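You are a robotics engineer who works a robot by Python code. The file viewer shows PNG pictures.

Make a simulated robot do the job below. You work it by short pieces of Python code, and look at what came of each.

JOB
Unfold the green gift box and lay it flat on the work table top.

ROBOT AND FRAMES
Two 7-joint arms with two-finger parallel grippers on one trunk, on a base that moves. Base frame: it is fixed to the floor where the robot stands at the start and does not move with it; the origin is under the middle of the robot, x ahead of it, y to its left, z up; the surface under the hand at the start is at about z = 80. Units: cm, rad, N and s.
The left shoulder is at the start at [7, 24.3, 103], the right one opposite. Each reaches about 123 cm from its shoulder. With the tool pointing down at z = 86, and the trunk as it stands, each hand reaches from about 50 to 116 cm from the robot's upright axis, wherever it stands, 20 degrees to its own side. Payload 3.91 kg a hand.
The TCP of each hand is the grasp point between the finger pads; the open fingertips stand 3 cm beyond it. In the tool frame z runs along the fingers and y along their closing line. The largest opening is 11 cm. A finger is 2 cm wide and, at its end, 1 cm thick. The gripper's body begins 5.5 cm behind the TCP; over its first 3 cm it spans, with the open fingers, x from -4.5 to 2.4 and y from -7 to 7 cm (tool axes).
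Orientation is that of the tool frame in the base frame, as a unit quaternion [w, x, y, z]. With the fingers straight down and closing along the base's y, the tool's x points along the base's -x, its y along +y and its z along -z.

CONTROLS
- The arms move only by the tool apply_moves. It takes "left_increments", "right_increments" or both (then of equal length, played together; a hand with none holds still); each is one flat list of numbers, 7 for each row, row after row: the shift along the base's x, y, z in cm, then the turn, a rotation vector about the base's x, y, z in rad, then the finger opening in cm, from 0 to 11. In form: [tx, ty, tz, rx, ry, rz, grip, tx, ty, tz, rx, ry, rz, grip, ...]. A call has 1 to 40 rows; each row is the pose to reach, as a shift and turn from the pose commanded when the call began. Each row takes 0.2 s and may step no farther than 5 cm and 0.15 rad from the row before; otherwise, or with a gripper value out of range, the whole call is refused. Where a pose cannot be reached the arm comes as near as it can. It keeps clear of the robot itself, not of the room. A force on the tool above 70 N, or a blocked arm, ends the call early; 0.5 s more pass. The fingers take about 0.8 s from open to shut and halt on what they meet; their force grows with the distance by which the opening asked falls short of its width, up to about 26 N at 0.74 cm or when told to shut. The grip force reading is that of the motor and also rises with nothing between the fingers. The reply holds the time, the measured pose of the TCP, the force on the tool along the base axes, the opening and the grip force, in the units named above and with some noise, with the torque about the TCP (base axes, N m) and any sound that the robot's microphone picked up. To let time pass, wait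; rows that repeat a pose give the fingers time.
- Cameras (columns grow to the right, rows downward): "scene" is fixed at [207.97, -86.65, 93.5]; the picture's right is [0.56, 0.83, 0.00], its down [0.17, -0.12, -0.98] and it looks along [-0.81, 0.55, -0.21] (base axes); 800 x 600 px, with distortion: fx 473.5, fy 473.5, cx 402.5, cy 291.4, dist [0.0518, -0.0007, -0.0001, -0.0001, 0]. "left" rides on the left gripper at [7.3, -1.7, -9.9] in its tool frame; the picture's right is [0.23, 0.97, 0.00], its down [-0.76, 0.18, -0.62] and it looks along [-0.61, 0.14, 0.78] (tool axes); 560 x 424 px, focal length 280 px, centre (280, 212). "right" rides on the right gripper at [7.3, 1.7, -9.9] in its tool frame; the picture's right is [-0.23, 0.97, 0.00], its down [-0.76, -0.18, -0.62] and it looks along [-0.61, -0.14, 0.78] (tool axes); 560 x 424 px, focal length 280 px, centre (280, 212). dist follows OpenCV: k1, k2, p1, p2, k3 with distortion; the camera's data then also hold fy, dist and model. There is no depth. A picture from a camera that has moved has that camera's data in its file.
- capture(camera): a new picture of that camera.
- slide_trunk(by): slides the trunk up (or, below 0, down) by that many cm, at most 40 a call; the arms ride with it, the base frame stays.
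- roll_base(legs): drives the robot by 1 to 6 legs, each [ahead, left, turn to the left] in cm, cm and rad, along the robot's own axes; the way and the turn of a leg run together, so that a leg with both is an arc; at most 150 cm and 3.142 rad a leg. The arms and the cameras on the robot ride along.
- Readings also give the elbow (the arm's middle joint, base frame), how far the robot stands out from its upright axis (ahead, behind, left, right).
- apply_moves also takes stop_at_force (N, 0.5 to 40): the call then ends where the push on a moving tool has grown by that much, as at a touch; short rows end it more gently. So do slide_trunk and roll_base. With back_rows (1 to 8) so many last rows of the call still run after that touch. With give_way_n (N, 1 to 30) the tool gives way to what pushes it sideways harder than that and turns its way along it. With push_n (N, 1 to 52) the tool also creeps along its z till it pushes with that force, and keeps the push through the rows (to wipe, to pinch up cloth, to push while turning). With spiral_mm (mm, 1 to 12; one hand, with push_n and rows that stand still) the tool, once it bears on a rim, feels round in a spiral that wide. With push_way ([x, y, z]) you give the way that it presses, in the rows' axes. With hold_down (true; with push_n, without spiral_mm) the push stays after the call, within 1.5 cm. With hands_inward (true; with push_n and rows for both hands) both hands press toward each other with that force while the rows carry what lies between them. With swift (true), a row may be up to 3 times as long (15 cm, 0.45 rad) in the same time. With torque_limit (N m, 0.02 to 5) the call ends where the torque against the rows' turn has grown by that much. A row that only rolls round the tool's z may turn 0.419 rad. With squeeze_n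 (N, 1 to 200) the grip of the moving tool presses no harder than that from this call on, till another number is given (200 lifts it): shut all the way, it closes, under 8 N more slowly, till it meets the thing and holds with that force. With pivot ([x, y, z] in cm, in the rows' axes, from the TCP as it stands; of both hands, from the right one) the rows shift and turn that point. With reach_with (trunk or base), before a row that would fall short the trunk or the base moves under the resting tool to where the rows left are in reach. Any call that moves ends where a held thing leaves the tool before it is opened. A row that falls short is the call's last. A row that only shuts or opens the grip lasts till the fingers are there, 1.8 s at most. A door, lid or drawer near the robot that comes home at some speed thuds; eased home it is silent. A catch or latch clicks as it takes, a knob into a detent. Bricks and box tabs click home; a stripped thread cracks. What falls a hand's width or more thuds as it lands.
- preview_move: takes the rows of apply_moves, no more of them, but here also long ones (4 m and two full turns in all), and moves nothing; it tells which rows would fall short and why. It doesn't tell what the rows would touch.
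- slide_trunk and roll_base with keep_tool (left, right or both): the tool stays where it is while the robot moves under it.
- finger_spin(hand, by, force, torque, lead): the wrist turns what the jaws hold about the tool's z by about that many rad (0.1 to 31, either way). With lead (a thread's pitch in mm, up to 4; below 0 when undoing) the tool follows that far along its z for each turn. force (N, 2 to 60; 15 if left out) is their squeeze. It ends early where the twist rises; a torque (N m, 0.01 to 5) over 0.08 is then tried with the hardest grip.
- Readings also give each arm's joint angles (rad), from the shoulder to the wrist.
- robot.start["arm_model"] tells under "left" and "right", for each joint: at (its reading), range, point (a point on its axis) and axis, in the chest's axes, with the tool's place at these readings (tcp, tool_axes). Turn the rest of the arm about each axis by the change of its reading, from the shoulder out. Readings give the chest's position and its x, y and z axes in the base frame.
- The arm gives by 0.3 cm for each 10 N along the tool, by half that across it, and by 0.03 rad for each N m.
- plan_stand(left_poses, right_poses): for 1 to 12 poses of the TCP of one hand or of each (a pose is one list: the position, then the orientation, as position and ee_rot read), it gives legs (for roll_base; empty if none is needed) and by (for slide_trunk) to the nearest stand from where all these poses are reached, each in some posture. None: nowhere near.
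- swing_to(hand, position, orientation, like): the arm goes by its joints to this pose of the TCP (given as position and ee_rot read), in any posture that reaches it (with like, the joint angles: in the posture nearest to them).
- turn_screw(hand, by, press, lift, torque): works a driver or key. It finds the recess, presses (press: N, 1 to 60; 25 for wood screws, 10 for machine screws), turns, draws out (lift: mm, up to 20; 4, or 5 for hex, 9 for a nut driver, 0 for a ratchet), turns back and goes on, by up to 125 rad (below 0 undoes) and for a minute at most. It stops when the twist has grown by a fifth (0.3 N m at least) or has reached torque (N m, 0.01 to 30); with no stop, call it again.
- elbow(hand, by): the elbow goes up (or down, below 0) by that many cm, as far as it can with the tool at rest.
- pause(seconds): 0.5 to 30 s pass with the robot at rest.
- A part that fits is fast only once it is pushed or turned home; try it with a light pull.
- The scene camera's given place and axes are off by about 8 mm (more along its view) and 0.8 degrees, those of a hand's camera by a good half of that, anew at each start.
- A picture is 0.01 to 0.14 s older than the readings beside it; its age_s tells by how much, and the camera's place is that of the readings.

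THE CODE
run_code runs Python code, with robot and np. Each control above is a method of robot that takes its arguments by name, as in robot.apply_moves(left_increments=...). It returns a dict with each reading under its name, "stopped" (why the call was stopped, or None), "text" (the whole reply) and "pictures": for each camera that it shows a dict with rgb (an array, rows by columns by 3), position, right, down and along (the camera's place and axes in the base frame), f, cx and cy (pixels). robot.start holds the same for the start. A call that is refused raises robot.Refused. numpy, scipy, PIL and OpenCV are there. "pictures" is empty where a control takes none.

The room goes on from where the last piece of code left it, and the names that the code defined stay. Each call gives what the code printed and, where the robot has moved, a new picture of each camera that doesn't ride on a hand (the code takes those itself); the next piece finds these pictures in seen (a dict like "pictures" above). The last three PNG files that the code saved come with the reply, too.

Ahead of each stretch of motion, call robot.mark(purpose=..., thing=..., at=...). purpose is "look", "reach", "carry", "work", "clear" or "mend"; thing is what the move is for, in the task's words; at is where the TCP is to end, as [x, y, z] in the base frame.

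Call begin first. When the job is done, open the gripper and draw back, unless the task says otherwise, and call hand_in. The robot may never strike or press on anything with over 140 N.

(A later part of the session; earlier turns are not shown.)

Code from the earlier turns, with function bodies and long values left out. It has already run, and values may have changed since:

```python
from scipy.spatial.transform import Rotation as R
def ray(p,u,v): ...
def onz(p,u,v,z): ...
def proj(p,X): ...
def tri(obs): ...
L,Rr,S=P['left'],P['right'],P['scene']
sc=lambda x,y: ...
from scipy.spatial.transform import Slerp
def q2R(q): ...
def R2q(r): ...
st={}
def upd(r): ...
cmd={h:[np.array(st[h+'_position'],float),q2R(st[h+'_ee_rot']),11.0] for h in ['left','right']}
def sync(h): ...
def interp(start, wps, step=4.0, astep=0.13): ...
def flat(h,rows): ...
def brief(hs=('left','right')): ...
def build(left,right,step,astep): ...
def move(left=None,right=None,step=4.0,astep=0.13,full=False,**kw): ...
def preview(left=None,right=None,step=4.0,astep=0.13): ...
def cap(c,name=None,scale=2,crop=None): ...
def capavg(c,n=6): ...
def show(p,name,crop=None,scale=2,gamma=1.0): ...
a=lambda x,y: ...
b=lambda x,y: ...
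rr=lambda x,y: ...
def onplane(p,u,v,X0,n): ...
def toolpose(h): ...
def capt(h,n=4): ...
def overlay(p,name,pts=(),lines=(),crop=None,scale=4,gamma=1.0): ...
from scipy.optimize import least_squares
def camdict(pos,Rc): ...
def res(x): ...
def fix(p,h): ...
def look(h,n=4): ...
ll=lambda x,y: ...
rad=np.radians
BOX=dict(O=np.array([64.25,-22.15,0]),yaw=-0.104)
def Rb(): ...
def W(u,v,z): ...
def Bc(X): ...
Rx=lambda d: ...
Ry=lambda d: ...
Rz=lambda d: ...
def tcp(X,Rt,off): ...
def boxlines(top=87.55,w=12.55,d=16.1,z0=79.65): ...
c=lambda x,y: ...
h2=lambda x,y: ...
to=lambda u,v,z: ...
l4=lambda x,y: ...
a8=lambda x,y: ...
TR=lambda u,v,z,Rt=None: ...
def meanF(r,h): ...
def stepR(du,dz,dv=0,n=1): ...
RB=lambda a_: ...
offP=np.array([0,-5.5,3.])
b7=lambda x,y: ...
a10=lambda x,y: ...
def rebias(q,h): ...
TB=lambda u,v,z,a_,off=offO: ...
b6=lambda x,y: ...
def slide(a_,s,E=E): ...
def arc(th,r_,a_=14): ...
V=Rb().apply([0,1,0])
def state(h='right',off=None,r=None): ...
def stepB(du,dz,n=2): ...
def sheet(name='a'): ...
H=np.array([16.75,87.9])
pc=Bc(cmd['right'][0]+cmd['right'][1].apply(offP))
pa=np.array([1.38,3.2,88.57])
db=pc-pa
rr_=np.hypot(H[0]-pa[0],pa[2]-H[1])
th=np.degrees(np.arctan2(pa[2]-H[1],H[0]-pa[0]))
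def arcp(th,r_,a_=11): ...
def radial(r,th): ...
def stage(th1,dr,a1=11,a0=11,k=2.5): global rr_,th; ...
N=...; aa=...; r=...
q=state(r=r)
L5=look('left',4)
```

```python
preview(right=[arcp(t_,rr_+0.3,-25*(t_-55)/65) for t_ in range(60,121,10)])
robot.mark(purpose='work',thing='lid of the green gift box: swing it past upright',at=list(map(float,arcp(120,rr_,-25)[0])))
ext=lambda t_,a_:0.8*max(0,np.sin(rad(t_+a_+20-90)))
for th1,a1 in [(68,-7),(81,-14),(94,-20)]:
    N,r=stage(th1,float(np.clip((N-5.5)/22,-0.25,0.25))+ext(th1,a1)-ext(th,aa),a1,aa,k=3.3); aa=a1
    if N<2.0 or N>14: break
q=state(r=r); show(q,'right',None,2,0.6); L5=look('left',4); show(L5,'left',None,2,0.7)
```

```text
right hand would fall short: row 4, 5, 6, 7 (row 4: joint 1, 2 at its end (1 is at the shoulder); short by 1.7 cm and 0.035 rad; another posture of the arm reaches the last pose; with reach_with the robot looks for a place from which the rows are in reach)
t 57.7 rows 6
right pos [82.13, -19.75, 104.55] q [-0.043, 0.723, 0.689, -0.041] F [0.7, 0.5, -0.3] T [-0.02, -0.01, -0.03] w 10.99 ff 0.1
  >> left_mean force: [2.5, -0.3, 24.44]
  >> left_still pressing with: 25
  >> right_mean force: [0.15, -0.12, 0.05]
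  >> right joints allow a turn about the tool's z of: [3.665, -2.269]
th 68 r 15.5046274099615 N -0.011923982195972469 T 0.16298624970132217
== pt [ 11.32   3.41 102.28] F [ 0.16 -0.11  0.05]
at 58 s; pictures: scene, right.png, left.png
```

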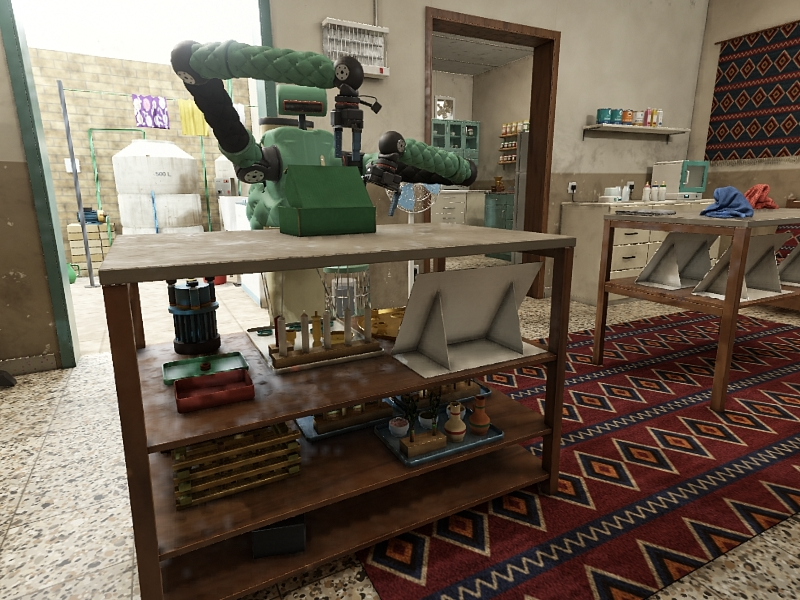

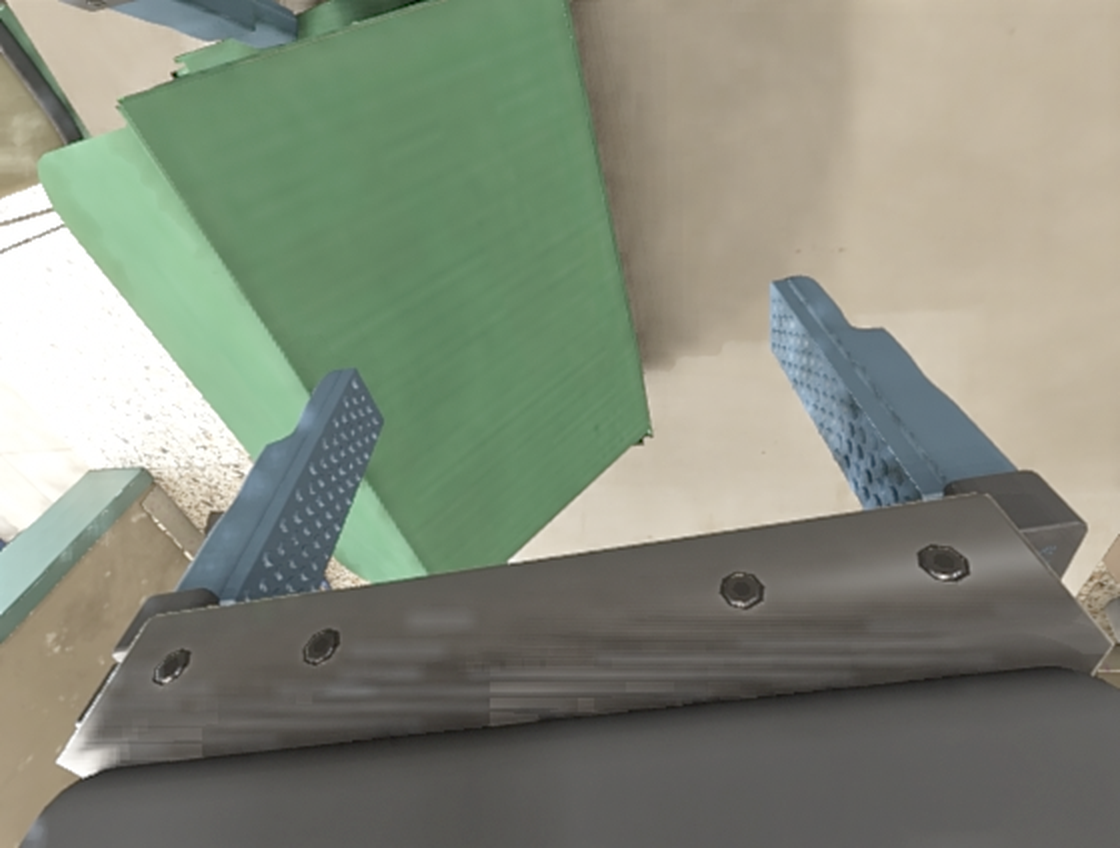

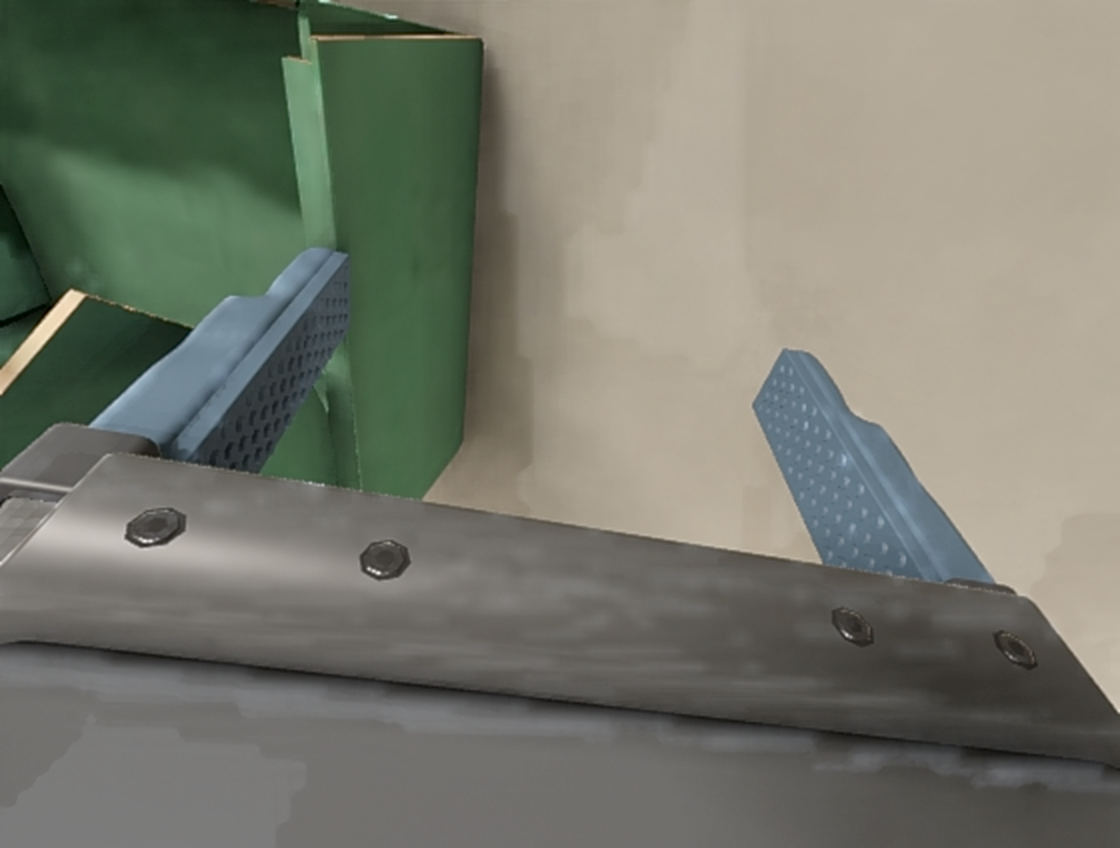

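```python
Rq_prev=None
R10=look('right',8); S2=capavg('scene',8)
show(S2,'scene_crop',(260,140,420,250),8,0.7)
for nm,uv,vv in [('lid corner',(120,101),11.2),('flap root',(131,127),10.5),('flap tip',(38,165),10.2),('hinge R',(651,433),-11.2)]:
    print(nm,Bc(onplane(R10,*h2(*uv),W(0,vv,0),V)))
print('cam',Bc(R10['position']))
# lid edge ray intersect circle around hinge
for uv in [(120,101),(270,340),(425,573)]:
    o,d=ray(R10,*h2(*uv)); 
    ts=np.linspace(5,30,2500); X=np.array([Bc(o+d*t) for t in ts]); rr2=np.hypot(X[:,0]-16.6,X[:,2]-87.9)
    i=np.where(np.diff(np.sign(rr2-15.5)))[0]
    print(uv,[(X[k].round(2),round(np.degrees(np.arctan2(X[k,2]-87.9,16.6-X[k,0])),1)) for k in i[:1]])
```

```text
lid corner [ 13.47  11.2  106.86]
flap root [-3.76 10.5  88.09]
flap tip [-5.9  10.2  91.62]
hinge R [ 17.41 -11.2   87.8 ]
cam [ 20.14  11.07 114.23]
(120, 101) [(array([  7.99,  11.3 , 100.79]), np.float64(56.2))]
(270, 340) [(array([  7.94,   4.83, 100.76]), np.float64(56.1))]
(425, 573) [(array([  8.78,  -6.13, 101.28]), np.float64(59.7))]
at 58 s; pictures: scene_crop.png
```

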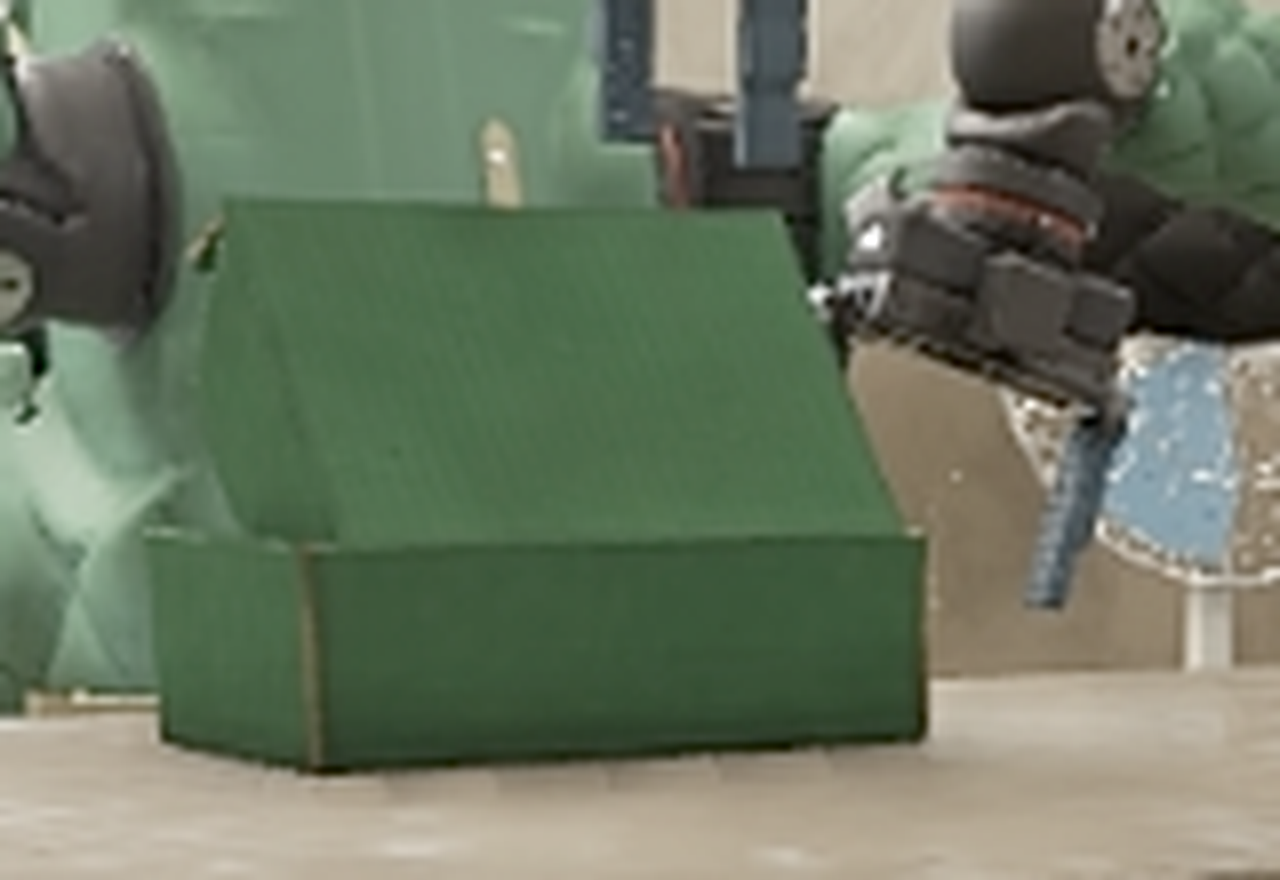

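```python
s8=lambda x,y:(260+x/8-.5,140+y/8-.5)
pts=[(W(0,-12.4,80.05),s8(163,742)),(W(16,-12.4,80.05),s8(312,771)),(W(16,12.4,80.05),s8(927,740)),(W(16,-12.4,88.05),s8(302,547)),(W(16,12.4,88.05),s8(926,531)),
     (W(*Bc(R10['t']+R10['Rt'].apply([0,-6,3]))),s8(630,142)),(R10['t']+R10['Rt'].apply([0,6,3]),s8(768,168))]
def scam(p,x):
    q=dict(p); Rr_=R.from_rotvec(x[3:6]); q['position']=np.array(S['position'])+x[:3]
    for k in ['right','down','along']: q[k]=Rr_.apply(S[k])
    return q
def res(x):
    q=scam(S2,x); return np.concatenate([(proj(q,X)[0]-uv)/0.5 for X,uv in pts]+[x[:3]/0.7,x[3:]/0.01])
sx=least_squares(res,np.zeros(6)); print(sx.x.tolist(),sx.fun); SX=sx.x
def scene(n=6): return scam(capavg('scene',n),SX)
S2=scam(S2,SX)
print('lid R corner',Bc(onplane(S2,*s8(226,199),W(0,-11.2,0),V)),'lid L',Bc(onplane(S2,*s8(778,211),W(0,11.2,0),V)))
X,e_=tri([(S2,*s8(778,211)),(R10,*h2(120,101))]); print(Bc(X),e_)
print('dust',[Bc(onplane(S2,*s8(*uv),W(0,-11.2,0),V)) for uv in [(222,235),(198,380),(238,530),(340,540)]], Bc(onplane(S2,*s8(190,265),W(0,-10.3,0),V)))
```

```text
[0.5460173125820649, -0.4863097897111375, -0.14358883465065622, -0.008787434726281207, 0.0030734796735542086, -0.00018521496913855598] [ 1.15  0.17 -0.81  1.36 -0.42 -0.29 -1.71 -0.02 -1.33 -0.44  1.   -0.01
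  2.1  -0.72  0.78 -0.69 -0.21 -0.88  0.31 -0.02]
lid R corner [  7.45 -11.2  100.13] lid L [  6.99  11.2  100.15]
[  7.26  11.2  100.1 ] [array([0.4, 0.1]), array([0.1, 3. ])]
dust [array([  6.74, -11.2 ,  98.9 ]), array([  2.91, -11.2 ,  93.78]), array([  6.41, -11.2 ,  88.34]), array([ 17.24, -11.2 ,  88.3 ])] [  0.1  -10.3   98.04]
at 58 s; pictures: none, as the robot has not moved
```

```python
for uv in [(60,220),(150,330),(250,450),(360,570)]:
    print(uv,[Bc(onz(R10,*h2(*uv),z)) for z in (96.5,97.5,98.5)])
for vv in (-10.3,-9.3): print([Bc(onplane(S2,*s8(*uv),W(0,vv,0),V)) for uv in [(190,255),(195,272),(210,268),(218,228)]])
show(S2,'scene_crop',(275,155,315,215),20,0.7)
```

```text
(60, 220) [array([-1.05,  8.67, 96.5 ]), array([ 0.14,  8.8 , 97.5 ]), array([ 1.34,  8.94, 98.5 ])]
(150, 330) [array([-0.85,  4.11, 96.5 ]), array([ 0.33,  4.51, 97.5 ]), array([ 1.52,  4.9 , 98.5 ])]
(250, 450) [array([-0.46, -2.52, 96.5 ]), array([ 0.7 , -1.75, 97.5 ]), array([ 1.86, -0.98, 98.5 ])]
(360, 570) [array([  0.72, -11.96,  96.5 ]), array([  1.81, -10.66,  97.5 ]), array([ 2.91, -9.36, 98.5 ])]
[array([  0.17, -10.3 ,  98.4 ]), array([  0.63, -10.3 ,  97.77]), array([  2.42, -10.3 ,  97.87]), array([  3.64, -10.3 ,  99.27])]
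[array([-2.9 , -9.3 , 98.51]), array([-2.43, -9.3 , 97.86]), array([-0.61, -9.3 , 97.96]), array([ 0.64, -9.3 , 99.39])]
at 58 s; pictures: scene_crop.png
```

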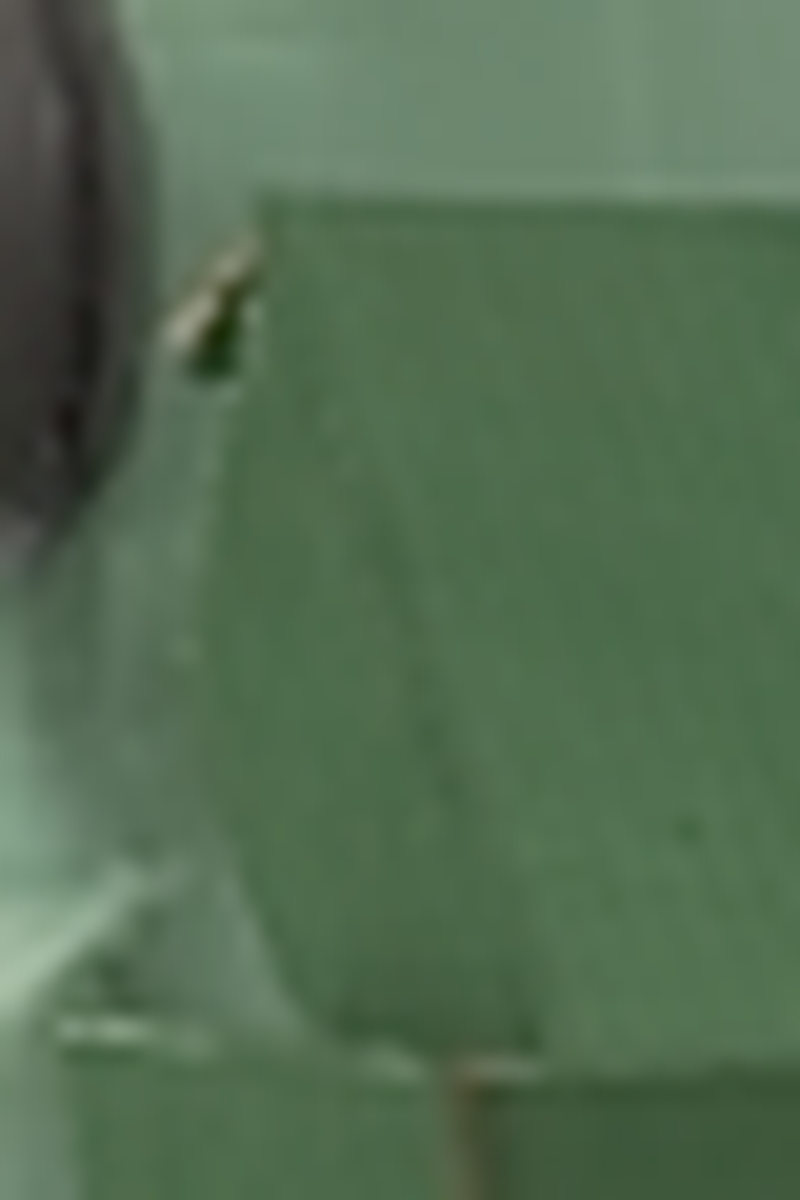

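```python
def frame(z,x):
    z=np.array(z,float); z/=np.linalg.norm(z); x=np.array(x,float); x-=z*(x@z); x/=np.linalg.norm(x)
    return Rb()*R.from_matrix(np.stack([x,np.cross(z,x),z],1))
dvec=lambda psi:np.array([-np.cos(rad(psi)),0,np.sin(rad(psi))])
H=np.array([16.6,0,87.9]); LID=15.4
def forkT(theta,psi,s=5.2,v=-9.3,sg=1,back=0):
    Pp=H+LID*dvec(theta)+s*dvec(psi); Pp[1]=v
    return (W(*Pp),frame([0,1,0],sg*dvec(psi+back)))
print(st['right_joint angles'],st['right_elbow'])
for sg in (1,-1):
    pre=forkT(52.6,-20,10,-11,sg)
    mid=(W(6,-8,112),Slerp([0,1],R.concatenate([cmd['right'][1],pre[1]]))(0.45),6)
    w=[mid,(*pre,2.4),(*forkT(52.6,-20,sg=sg),2.4)]+[(*forkT(t_,p_,sg=sg),.6) for t_,p_ in [(55,20),(58,50),(62,80),(80,90),(100,105),(115,115)]]
    print(sg); preview(right=w)
```

```text
[-0.953, 2.576, 0.972, 1.501, -0.944, 1.494, -0.801] [47.09, -50.42, 128.8]
1
right hand would fall short: row 15, 16, 17, 18, 19, 20, 21, 22, 23, 24 (row 15: joint 1, 7 at its end (1 is at the shoulder); short by 0.6 cm and 0.052 rad; another posture of the arm reaches the last pose; with reach_with the robot looks for a place from which the rows are in reach)
-1
right hand would fall short: row 37, 38, 39, 40 (row 37: joint 1, 7 at its end (1 is at the shoulder); short by 0.5 cm and 0.995 rad; another posture of the arm reaches the last pose; with reach_with the robot looks for a place from which the rows are in reach)
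at 58 s; pictures: scene
```

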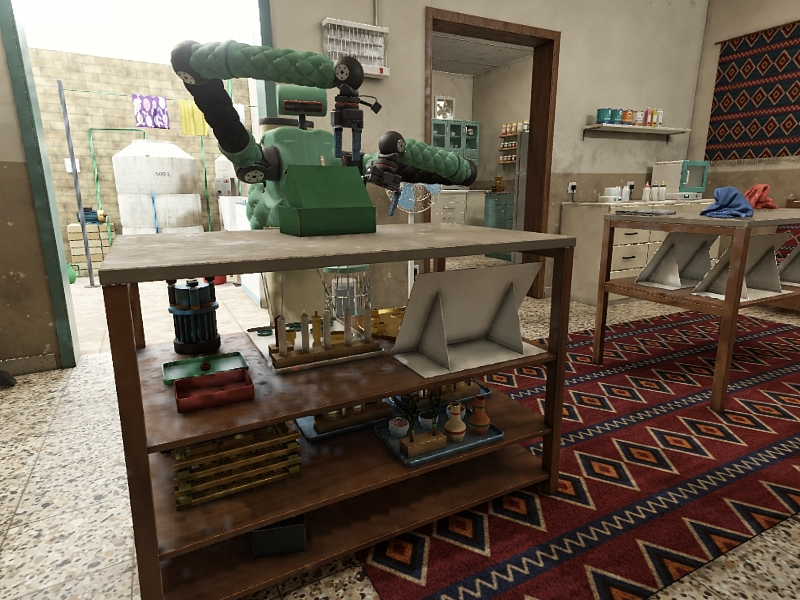

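```python
AM=robot.start['arm_model']
def chest():
    return np.array(st['chest position']),np.array(st['chest axes']).T
def FK(h,q,pts=False):
    m=AM[h]; Rm=np.eye(3); t=np.zeros(3); J=[]
    for i in range(7):
        ax=np.array(m['axis'][i]); ax=ax/np.linalg.norm(ax); p=np.array(m['point'][i])
        J.append((Rm@p+t,Rm@ax))
        Ri=R.from_rotvec(ax*(q[i]-m['at'][i])).as_matrix()
        t=Rm@(p-Ri@p)+t; Rm=Rm@Ri
    c,C=chest()
    pos=c+C@(Rm@np.array(m['tcp'])+t); Rt=R.from_matrix(C@Rm@np.array(m['tool_axes']).T)
    J=[(c+C@p,C@a_) for p,a_ in J]
    return (pos,Rt,J) if pts else (pos,Rt)
def IK(h,pos,Rt,q0,iters=60,center=0.0):
    q=np.array(q0,float); lo,hi=np.array(AM[h]['range']).T
    for _ in range(iters):
        p,Rc,J=FK(h,q,True)
        e=np.concatenate([(pos-p)/30,(Rt*Rc.inv()).as_rotvec()])
        Jm=np.array([np.concatenate([np.cross(a_,p-o)/30,a_]) for o,a_ in J]).T
        Ji=Jm.T@np.linalg.inv(Jm@Jm.T+1e-4*np.eye(6))
        x=(2*q-lo-hi)/(hi-lo); g=-center*x**7
        dq=Ji@e+(np.eye(7)-Ji@Jm)@g
        dq*=min(1,0.3/max(1e-9,np.abs(dq).max()))
        q=np.clip(q+dq,lo,hi)
        if np.abs(dq).max()<1e-3: break
    p,Rc=FK(h,q)
    return q,np.linalg.norm(pos-p)+30*(Rt*Rc.inv()).magnitude()
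for h in ('left','right'):
    p,Rt=FK(h,st[h+'_joint angles']); print(h,p,st[h+'_position'],(Rt*q2R(st[h+'_ee_rot']).inv()).magnitude())
def sols(h,pos,Rt,n=40,seed=0):
    rng=np.random.default_rng(seed); lo,hi=np.array(AM[h]['range']).T; out=[]
    for _ in range(n):
        q,e=IK(h,pos,Rt,lo+(hi-lo)*rng.uniform(.1,.9,7))
        if e<0.1: out.append(q)
    return out
for sg in (1,-1):
    print('sg',sg)
    ss=sols('right',*forkT(52.6,-20,sg=sg),n=40)
    for q in sorted(ss,key=lambda q:q[0]):
        q1=q; ok=True
        for t_,p_ in [(55,20),(58,50),(62,80),(80,90),(100,105),(115,115)]:
            q1,e=IK('right',*forkT(t_,p_,sg=sg),q1); ok&=e<0.1
        print(q,FK('right',q,True)[2][3][0].round(0),ok,q1[-1].round(2))
```

```text
left [72.68 -3.4  87.99] [71.6, -3.75, 89.04] 0.012110416264808514
right [ 83.59 -19.51 103.32] [82.13, -19.75, 104.55] 0.012321655138601081
sg 1
[-1.06  1.85  0.88  1.95  0.23  0.94  2.5 ] [ 24. -75. 110.] False 3.0
[-0.97  1.87  0.77  1.95 -2.86 -0.95 -0.68] [ 24. -75. 111.] True 1.55
[-0.79  1.96  0.52  1.95  0.42  0.99  2.33] [ 25. -73. 116.] False 3.0
[-0.68  2.06  0.33  1.95 -2.58 -1.05 -0.94] [ 27. -71. 122.] True 1.46
[-0.65  2.09  0.28  1.95  0.6   1.07  2.17] [ 27. -70. 123.] False 3.0
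[ 0.43  0.8  -0.03  1.95 -0.85  1.24 -2.81] [ 26. -63.  70.] True -0.74
[ 0.43  0.84 -0.07  1.95  2.33 -1.21  0.3 ] [ 26. -64.  72.] True 2.38
[ 0.43  0.85 -0.07  1.95  2.34 -1.2   0.29] [ 26. -64.  72.] True 2.38
[ 0.48  1.02 -0.25  1.95 -0.62  1.08 -3.  ] [ 24. -70.  79.] True -0.83
[ 0.54  0.21  0.38  1.95 -1.27  1.81 -2.49] [ 37. -36.  60.] True -0.43
[ 0.54  1.12 -0.38  1.95  2.64 -1.02  0.03] [ 23. -72.  84.] True 2.28
[ 0.55  0.18  0.4   1.95 -1.29  1.84 -2.49] [ 38. -35.  60.] True -0.42
[ 0.61  0.06  0.5   1.95 -1.36  1.98 -2.45] [ 41. -29.  61.] True -0.38
[ 0.63  0.03  0.52  1.95  1.77 -2.01  0.7 ] [ 41. -28.  61.] True 2.77
[ 0.63  0.03  0.52  1.95  1.77 -2.01  0.7 ] [ 41. -28.  61.] True 2.77
[ 0.63  0.03  0.52  1.95  1.77 -2.01  0.7 ] [ 41. -28.  61.] True 2.77
[ 0.63  0.03  0.52  1.95  1.77 -2.01  0.7 ] [ 41. -28.  61.] True 2.77
[ 0.63  0.03  0.52  1.95 -1.37  2.01 -2.44] [ 41. -28.  61.] True -0.37
[ 0.63  0.03  0.52  1.95 -1.37  2.01 -2.44] [ 41. -28.  61.] True -0.37
[ 0.63  0.03  0.52  1.95 -1.37  2.01 -2.44] [ 41. -28.  61.] True -0.37
[ 0.63  0.03  0.52  1.95  1.77 -2.01  0.7 ] [ 41. -28.  61.] True 2.77
[ 2.31  1.21 -2.57  1.95  0.38  0.98  2.36] [ 25. -74. 115.] False 3.0
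[ 2.31  1.21 -2.57  1.95  0.38  0.98  2.36] [ 25. -74. 115.] False 3.0
sg -1
[-0.97  1.87  0.77  1.95 -2.86 -0.95  2.46] [ 24. -75. 111.] False 3.0
[-0.88  1.91  0.64  1.95 -2.8  -0.97  2.4 ] [ 25. -74. 114.] False 3.0
[ 0.43  0.66  0.06  1.95 -0.96  1.35  0.42] [ 28. -58.  66.] True 2.46
[ 0.45  0.95 -0.17  1.95 -0.7   1.13  0.21] [ 25. -68.  76.] True 2.34
[ 0.47  1.   -0.22  1.95 -0.65  1.09  0.16] [ 24. -69.  78.] True 2.32
[ 0.48  1.02 -0.25  1.95  2.52 -1.08 -3.  ] [ 24. -70.  79.] True -0.83
[ 0.52  0.26  0.34  1.95  1.91 -1.75 -2.52] [ 36. -39.  60.] True -0.46
[ 0.55  0.18  0.4   1.95 -1.29  1.84  0.66] [ 38. -35.  60.] True 2.72
[ 0.58  0.13  0.44  1.95  1.83 -1.89 -2.47] [ 39. -33.  60.] True -0.4
[ 0.59  1.16 -0.47  1.95 -0.44  1.   -0.03] [ 23. -73.  86.] True 2.26
[ 0.63  0.03  0.52  1.95  1.77 -2.01 -2.44] [ 41. -28.  61.] True -0.37
[ 0.63  0.03  0.52  1.95  1.77 -2.01 -2.44] [ 41. -28.  61.] True -0.37
[ 0.63  0.03  0.52  1.95  1.77 -2.01 -2.44] [ 41. -28.  61.] True -0.37
[ 0.63  0.03  0.52  1.95 -1.37  2.01  0.7 ] [ 41. -28.  61.] True 2.77
[ 0.63  0.03  0.52  1.95 -1.37  2.01  0.7 ] [ 41. -28.  61.] True 2.77
[ 0.73  1.24 -0.66  1.95  2.83 -0.96  3.  ] [ 23. -74.  91.] False 3.0
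[ 0.81  1.27 -0.77  1.95 -0.26  0.95 -0.19] [ 23. -75.  92.] True 2.18
[ 0.81  1.27 -0.77  1.95 -0.26  0.95 -0.19] [ 23. -75.  92.] True 2.18
[ 1.24  1.34 -1.29  1.95 -0.07  0.92 -0.36] [ 23. -76.  99.] True 2.02
[ 2.03  1.3  -2.19  1.95  0.2   0.94 -0.62] [ 24. -75. 109.] True 1.63
[ 2.31  1.21 -2.57  1.95  0.38  0.98 -0.78] [ 25. -74. 115.] True 1.61
[ 2.31  1.21 -2.57  1.95  0.38  0.98 -0.78] [ 25. -74. 115.] True 1.61
[ 2.31  1.21 -2.57  1.95  0.38  0.98 -0.78] [ 25. -74. 115.] True 1.61
[ 2.31  1.21 -2.57  1.95  0.38  0.98 -0.78] [ 25. -74. 115.] True 1.61
at 58 s; pictures: none, as the robot has not moved
```

```python
def trace(h,w,every=3,center=0.02):
    rows=interp(cmd[h],w); q=np.array(st[h+'_joint angles'])
    for i,(p_,r_,g_) in enumerate(rows):
        q,e=IK(h,p_,r_,q,iters=15,center=center)
        if i%every==0 or i==len(rows)-1: print(i,q,round(e,2),FK(h,q,True)[2][3][0].round(0))
sg=-1
pre=forkT(52.6,-20,10,-11,sg)
mid=(W(6,-8,112),Slerp([0,1],R.concatenate([cmd['right'][1],pre[1]]))(0.45),6)
w=[mid,(*pre,2.4),(*forkT(52.6,-20,sg=sg),2.4)]+[(*forkT(t_,p_,sg=sg),.6) for t_,p_ in [(55,20),(58,50),(62,80),(80,90),(100,105),(115,115)]]
trace('right',w)
print(len(interp(cmd['right'],w)))
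preview(right=w[:3]); preview(right=w[:6]); preview(right=w[:8])
```

```text
0 [-0.92  2.5   0.99  1.55 -0.87  1.5  -0.75] 0.0 [ 44. -54. 129.]
3 [-0.86  2.34  0.96  1.62 -0.61  1.49 -0.67] 0.0 [ 39. -61. 128.]
6 [-0.77  2.17  0.9   1.69 -0.37  1.45 -0.57] 0.0 [ 32. -67. 125.]
9 [-0.79  2.03  0.8   1.82 -0.17  1.25 -0.54] 0.0 [ 28. -71. 120.]
12 [-0.82  1.88  0.7   1.95  0.05  1.06 -0.6 ] 0.0 [ 23. -75. 114.]
15 [-0.84  1.86  0.6   1.99  0.3   0.96 -0.73] 0.0 [ 22. -75. 113.]
18 [-0.76  1.96  0.5   1.95  0.43  0.99 -0.56] 0.0 [ 25. -73. 117.]
21 [-0.67  2.01  0.42  1.94  0.49  1.02 -0.24] 0.0 [ 25. -72. 120.]
24 [-0.62  2.08  0.35  1.92  0.56  1.06  0.05] 0.0 [ 26. -71. 123.]
27 [-0.59  2.15  0.29  1.89  0.64  1.11  0.33] 0.0 [ 27. -69. 127.]
30 [-0.59  2.23  0.25  1.84  0.72  1.17  0.61] 0.0 [ 29. -66. 129.]
33 [-0.64  2.31  0.26  1.74  0.78  1.23  0.92] 0.0 [ 32. -63. 131.]
36 [-0.77  2.38  0.35  1.54  0.8   1.3   1.23] 0.0 [ 38. -60. 130.]
39 [-0.92  2.45  0.43  1.34  0.81  1.37  1.54] 0.0 [ 43. -57. 126.]
40
every row is in reach
every row is in reach
right hand would fall short: row 37, 38 (row 37: joint 1, 7 at its end (1 is at the shoulder); short by 0.5 cm and 0.995 rad; another posture of the arm reaches the last pose; with reach_with the robot looks for a place from which the rows are in reach)
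at 58 s; pictures: scene
```

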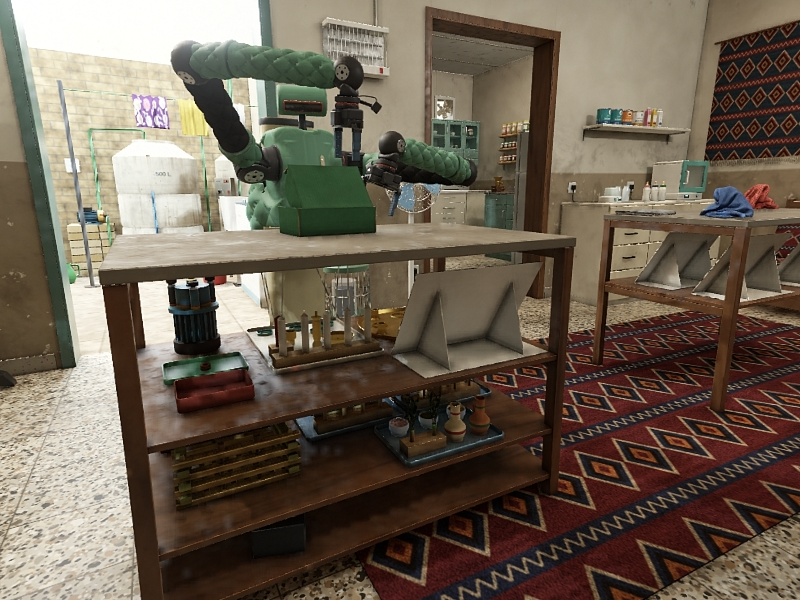

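```python
# panel model: fold angles in degrees (0 = flat), box coordinates
G=dict(back=85,lid=90-52.6+5,tuck=72.6,dustL=90,dustR=90,front=85,earFL=90,earFR=90,earBL=90,earBR=90,outL=90,outR=90,s1L=90,s1R=90,s2L=90,s2R=90)
DIM=dict(u0=0.15,u1=15.85,w=12.25,zf=80.2,h=7.7,lid=15.4,tuck=7.0,strip=0.65,inner=7.5,ear=7.0,wl=11.1,we=11.9)
def panels(G):
    D=DIM; out={}
    def hinge(T,p,axis,ang):
        Rm=R.from_rotvec(np.array(axis,float)*rad(ang)).as_matrix(); M=np.eye(4); M[:3,:3]=Rm; M[:3,3]=p; return T@M
    def add(n,T,poly): out[n]=np.array([(T@np.array([x,y,0,1]))[:3] for x,y in poly])
    T0=np.eye(4); T0[2,3]=D['zf']
    add('floor',T0,[(D['u0'],-D['w']),(D['u1'],-D['w']),(D['u1'],D['w']),(D['u0'],D['w'])])
    Tb=hinge(T0,[D['u1'],0,0],[0,-1,0],G['back']); add('back',Tb,[(0,-D['we']),(D['h'],-D['we']),(D['h'],D['we']),(0,D['we'])])
    Tl=hinge(Tb,[D['h'],0,0],[0,-1,0],G['lid']); add('lid',Tl,[(0,-D['wl']),(D['lid'],-D['wl']),(D['lid'],D['wl']),(0,D['wl'])])
    Tt=hinge(Tl,[D['lid'],0,0],[0,-1,0],G['tuck']); add('tuck',Tt,[(0,-10.4),(D['tuck'],-10.2),(D['tuck'],10.2),(0,10.4)])
    Tf=hinge(T0,[D['u0'],0,0],[0,1,0],G['front']); add('front',Tf,[(0,-D['we']),(-D['h'],-D['we']),(-D['h'],D['we']),(0,D['we'])])
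    for n,s in (('L',1),('R',-1)):
        T=hinge(Tl,[0,s*D['wl'],0],[s,0,0],G['dust'+n]); add('dust'+n,T,[(x,s*y) for x,y in D.get('dustpoly',[(0.5,0),(5.5,6.5),(12.3,6.5),(14.3,0)])])
        T=hinge(Tb,[0,s*D['we'],0],[s,0,0],G['earB'+n]); add('earB'+n,T,[(0.3,0),(0.3,s*D['ear']),(D['h']-.3,s*D['ear']),(D['h']-.3,0)])
        T=hinge(Tf,[0,s*D['we'],0],[s,0,0],G['earF'+n]); add('earF'+n,T,[(-0.3,0),(-0.3,s*D['ear']),(-D['h']+.3,s*D['ear']),(-D['h']+.3,0)])
        T=hinge(T0,[0,s*D['w'],0],[s,0,0],G['out'+n]); add('out'+n,T,[(0,0),(16,0),(16,s*D['h']),(0,s*D['h'])])
        T=hinge(T,[0,s*D['h'],0],[s,0,0],G['s1'+n]); add('strip'+n,T,[(.45,0),(15.55,0),(15.55,s*D['strip']),(.45,s*D['strip'])])
        T=hinge(T,[0,s*D['strip'],0],[s,0,0],G['s2'+n]); add('inner'+n,T,[(.45,0),(15.55,0),(15.55,s*D['inner']),(.45,s*D['inner'])])
    return out
def modellines(G,names=None):
    return [[W(*x) for x in list(p)+[p[0]]] for n,p in panels(G).items() if names is None or n in names]
def grippts(h,g):
    P_=[]
    for s in (1,-1):
        for z in np.linspace(3,-5.5,18):
            t_=1.0 if z>0.8 else 1.7
            for x in (-1,0,1):
                for y in (0,t_): P_.append((x,s*(g/2+y),z))
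    for x in np.linspace(-4.5,2.4,6):
        for y in np.linspace(-7,7,11):
            for z in (-5.5,-7,-8.5): P_.append((x,y,z))
    for t_ in np.linspace(0,2*np.pi,16,endpoint=False):
        for z in (-10,-13,-16,-19,-22): P_.append((4.8*np.cos(t_),4.8*np.sin(t_),z))
    cy=1.7 if h=='right' else -1.7
    for x in (5,7.3,9.3):
        for y in (-2.2,0,2.2):
            for z in (-9,-11,-13): P_.append((x,cy+y,z))
    return np.array(P_)
def polydist(X,poly):
    n=np.cross(poly[1]-poly[0],poly[2]-poly[0]); n/=np.linalg.norm(n); d=(X-poly[0])@n; inside=np.ones(len(X),bool); de=np.full(len(X),1e9)
    for i in range(len(poly)):
        a_,b_=poly[i],poly[(i+1)%len(poly)]; e=b_-a_; inside&=(np.cross(e,X-a_)@n)>=0
        t_=np.clip((X-a_)@e/(e@e),0,1); de=np.minimum(de,np.linalg.norm(X-a_-t_[:,None]*e,axis=1))
    return np.where(inside,np.abs(d),de)
def clear(h,w,G_=None,skip=(),start=None,step=1.0,verbose=True):
    pn=panels(G if G_ is None else G_); rows=interp(cmd[h] if start is None else start,w,step,0.06); best={}
    for i,(p_,r_,g_) in enumerate(rows):
        gp=grippts(h,g_); X=Rb().inv().apply(p_+r_.apply(gp)-BOX['O'])
        for n,poly in list(pn.items())+[('table',None)]:
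            if n in skip: continue
            d=X[:,2]-80.05 if poly is None else polydist(X,poly)-0.15; k=d.argmin()
            if n not in best or d[k]<best[n][0]: best[n]=(round(d[k],2),round((i+1)/len(rows),2),gp[k].round(1).tolist())
    if verbose: print(h,{n:v for n,v in best.items() if v[0]<2.0})
    return best
G['lid']=90-52.6+5
print(panels(G)['lid'],panels(G)['tuck'])
overlay(S2,'scene_crop',lines=modellines(G,['lid','tuck','dustR','back','outR']),crop=(260,140,420,250),scale=8,gamma=.7)
overlay(look('left'),'left',lines=modellines(G,['dustL','floor','outL']),scale=2,gamma=.7)
pre=forkT(52.6,-20,6.2,-15.5,-1)
mid=(W(7,-9,111),Slerp([0,1],R.concatenate([cmd['right'][1],pre[1]]))(0.4),7)
mid2=(W(3,-16,104),Slerp([0,1],R.concatenate([cmd['right'][1],pre[1]]))(0.75),4)
w=[mid,mid2,(*pre,2.4)]
clear('right',w); preview(right=w)
```

```text
[[ 16.52 -11.1   87.87]
 [  7.17 -11.1  100.1 ]
 [  7.17  11.1  100.1 ]
 [ 16.52  11.1   87.87]] [[  7.17 -10.4  100.1 ]
 [  0.59 -10.2   97.71]
 [  0.59  10.2   97.71]
 [  7.17  10.4  100.1 ]]
right {}
every row is in reach
at 58 s; pictures: scene, scene_crop.png, left.png
```

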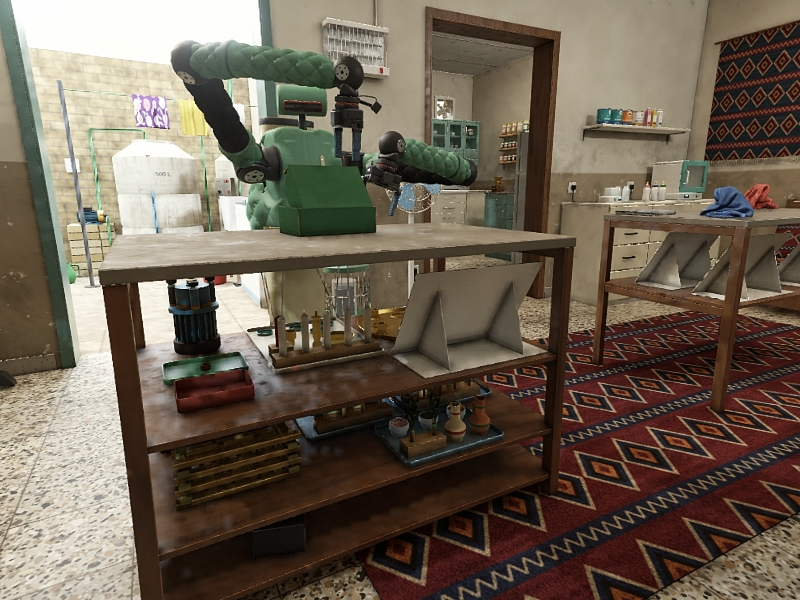

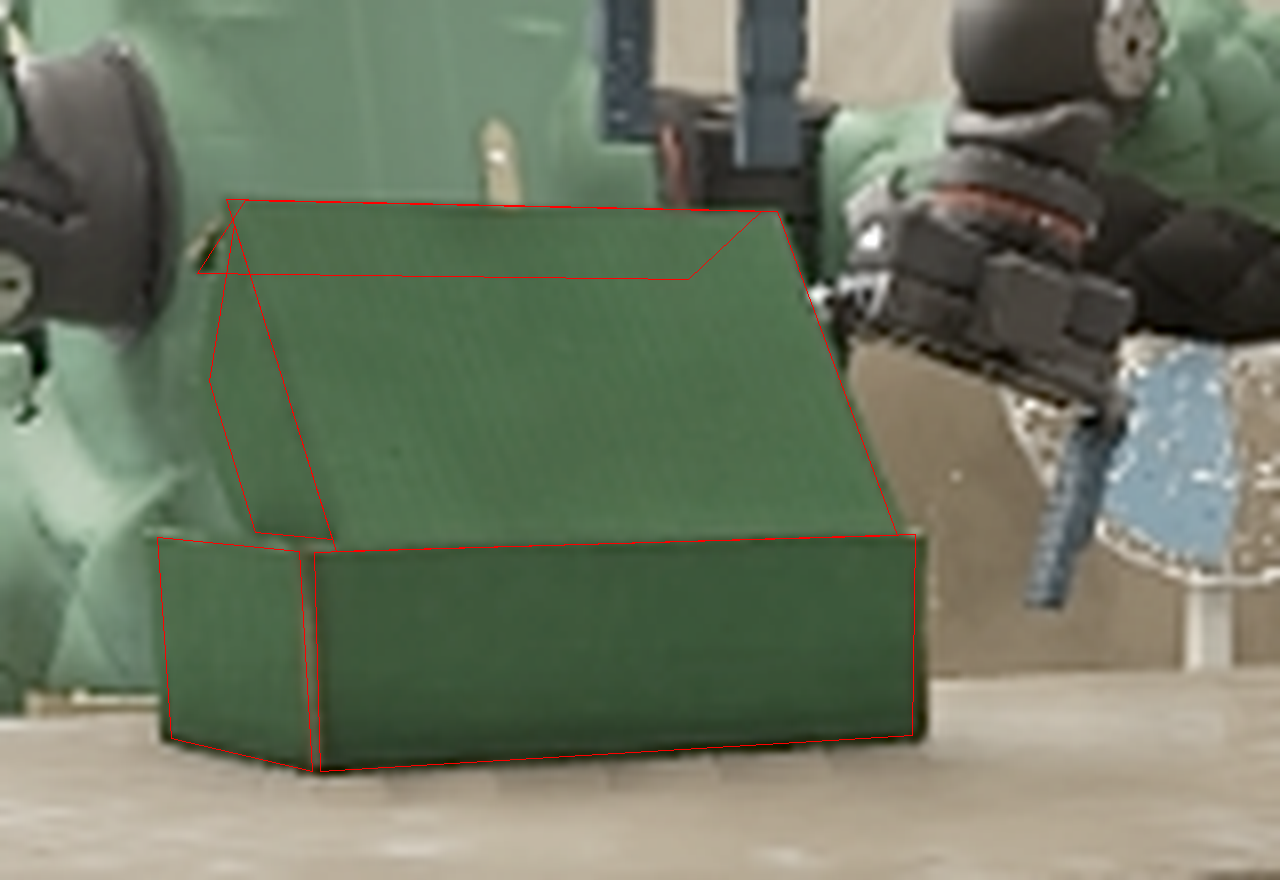

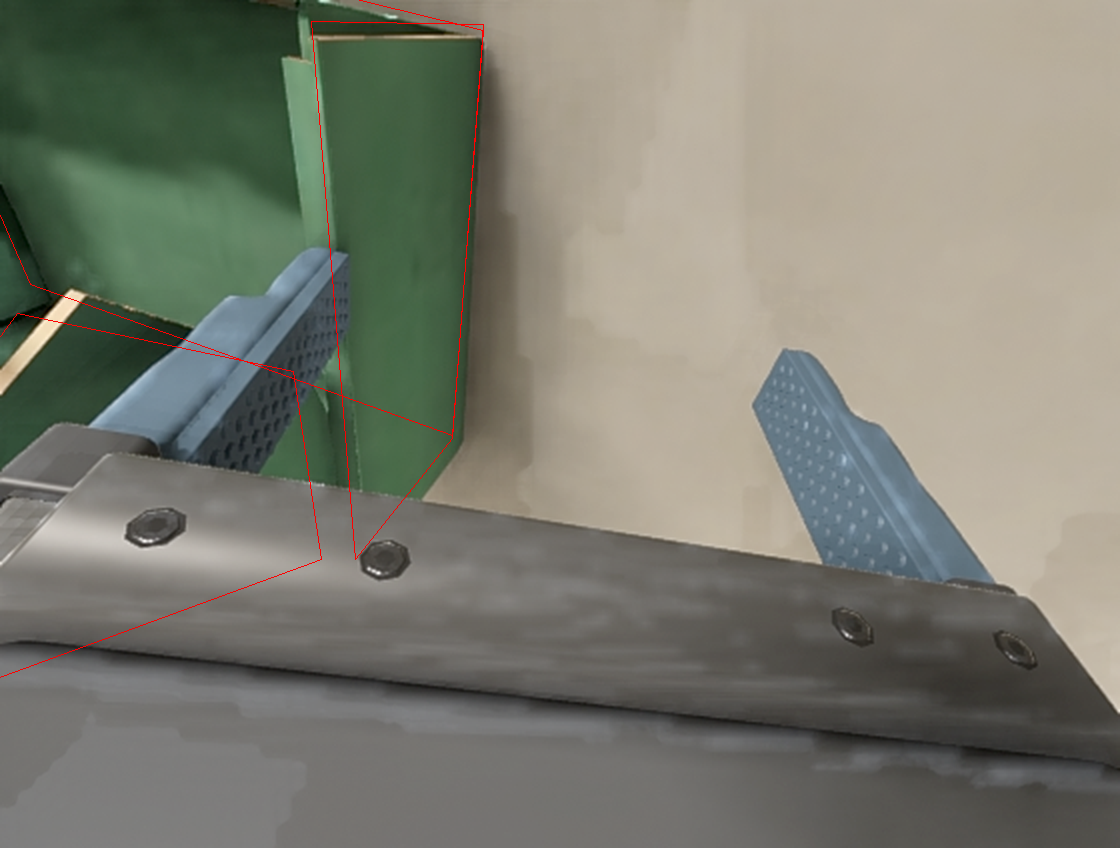

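```python
DIM['dustpoly']=[(0.5,0),(5.3,7.0),(12.2,7.0),(14.3,0)]
robot.mark(purpose='reach',thing='tuck flap of the green gift box, by its right edge',at=list(map(float,pre[0])))
move(right=w)
R11=look('right',6)
overlay(R11,'right',lines=modellines(G,['lid','tuck','dustR','front','outR']),scale=2.5,gamma=.8)
print(st['right_joint angles'],Bc(R11['t']))
```

```text
t 61.2 rows 15
right pos [65.54, -38.03, 97.9] q [-0.692, 0.701, 0.106, 0.139] F [-0.7, -0.1, 1.1] T [-0.05, 0.01, -0.04] w 2.39 ff 0.0
  >> left_still pressing with: 25
  >> right joints allow a turn about the tool's z of: [4.363, -2.443]
[-0.892, 1.838, 0.656, 1.88, 0.246, 1.059, -0.665] [  1.21 -15.77  98.04]
at 61 s; pictures: scene, right.png
```

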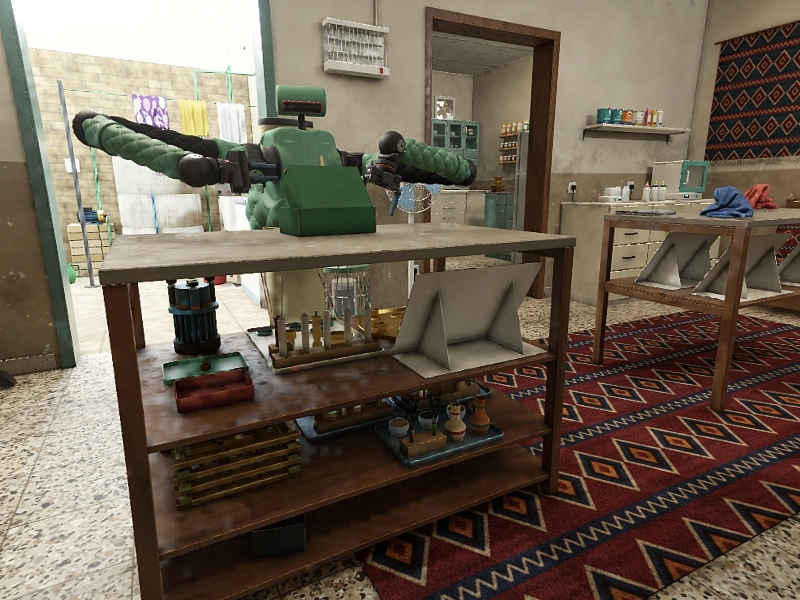

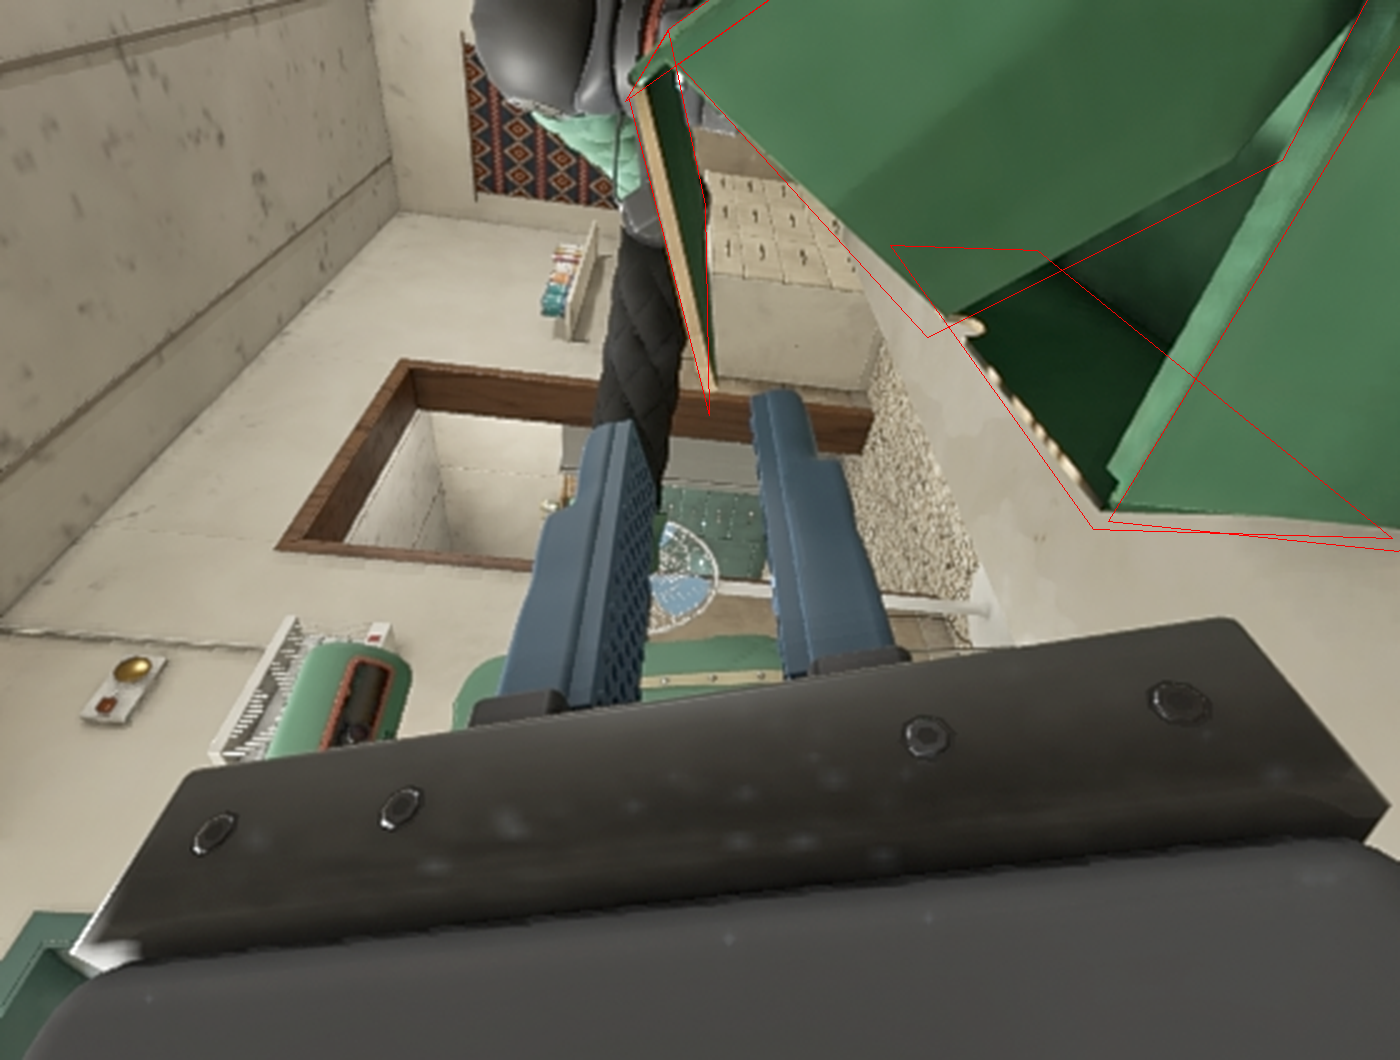

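```python
FT=lambda t_,p_,back=0,s=5.0,v=-9.6: forkT(t_,p_,s,v,-1,back)
H=np.array([16.6,0,87.9])
w1=[(*FT(52.6,-20,s=5.4,v=-12),2.2,2),(*FT(52.6,-20),2.0,2),(None,None,0.45,3)]
clear('right',w1,skip=('tuck',))
seq=[(54,-10,6),(56,5,8),(58,20,8),(60,35,8),(62,50,8),(64,65,8),(66,83,8)]
w2=[(*FT(*x),0.45) for x in seq]
preview(right=w1+w2)
robot.mark(purpose='reach',thing='tuck flap of the green gift box',at=list(map(float,FT(52.6,-20)[0])))
move(right=w1)
robot.mark(purpose='work',thing='tuck flap of the green gift box: unfold it',at=list(map(float,w2[-1][0])))
r=move(right=w2+[(None,None,None,2)],stop_at_force=None) if False else move(right=w2+[(None,None,None,2)])
R12=look('right',6)
G.update(lid=95-66,tuck=-17)
overlay(R12,'right',lines=modellines(G,['lid','tuck','dustR','front','outR']),scale=2.5,gamma=.8)
S3=scene(); overlay(S3,'scene_crop',lines=modellines(G,['lid','tuck','dustR','back','outR']),crop=(240,120,420,250),scale=7,gamma=.7)
print(st['right_joint angles'],Bc(R12['t']))
```

```text
right {'dustR': (np.float64(0.86), 0.7, [1.0, 2.7, -1.5])}
every row is in reach
t 63.3 rows 7
right pos [66.95, -32.14, 98.46] q [-0.69, 0.702, 0.104, 0.143] F [0.1, 1.3, -0.6] T [0.04, 0.05, -0.01] w 0.46 ff 1.5
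  >> left_mean force: [1.63, 0.26, 24.85]
  >> left_still pressing with: 25
  >> right_mean force: [0.08, 0.3, -0.37]
  >> right joints allow a turn about the tool's z of: [4.189, -2.269]
t 68.1 rows 23
right pos [74.16, -32.55, 106.82] q [0.506, -0.486, 0.515, 0.493] F [0.7, 3.1, 0.0] T [0.0, -0.09, 0.16] w 0.54 ff 3.6
  >> left_mean force: [2.15, 0.89, 24.46]
  >> left_still pressing with: 25
  >> right_mean force: [-0.54, 2.23, 0.58]
  >> right joints allow a turn about the tool's z of: [2.094, -4.363]
[-0.677, 2.276, 0.309, 1.738, 0.731, 1.204, 1.04] [  9.49  -9.8  106.88]
at 68 s; pictures: scene, right.png, scene_crop.png
```

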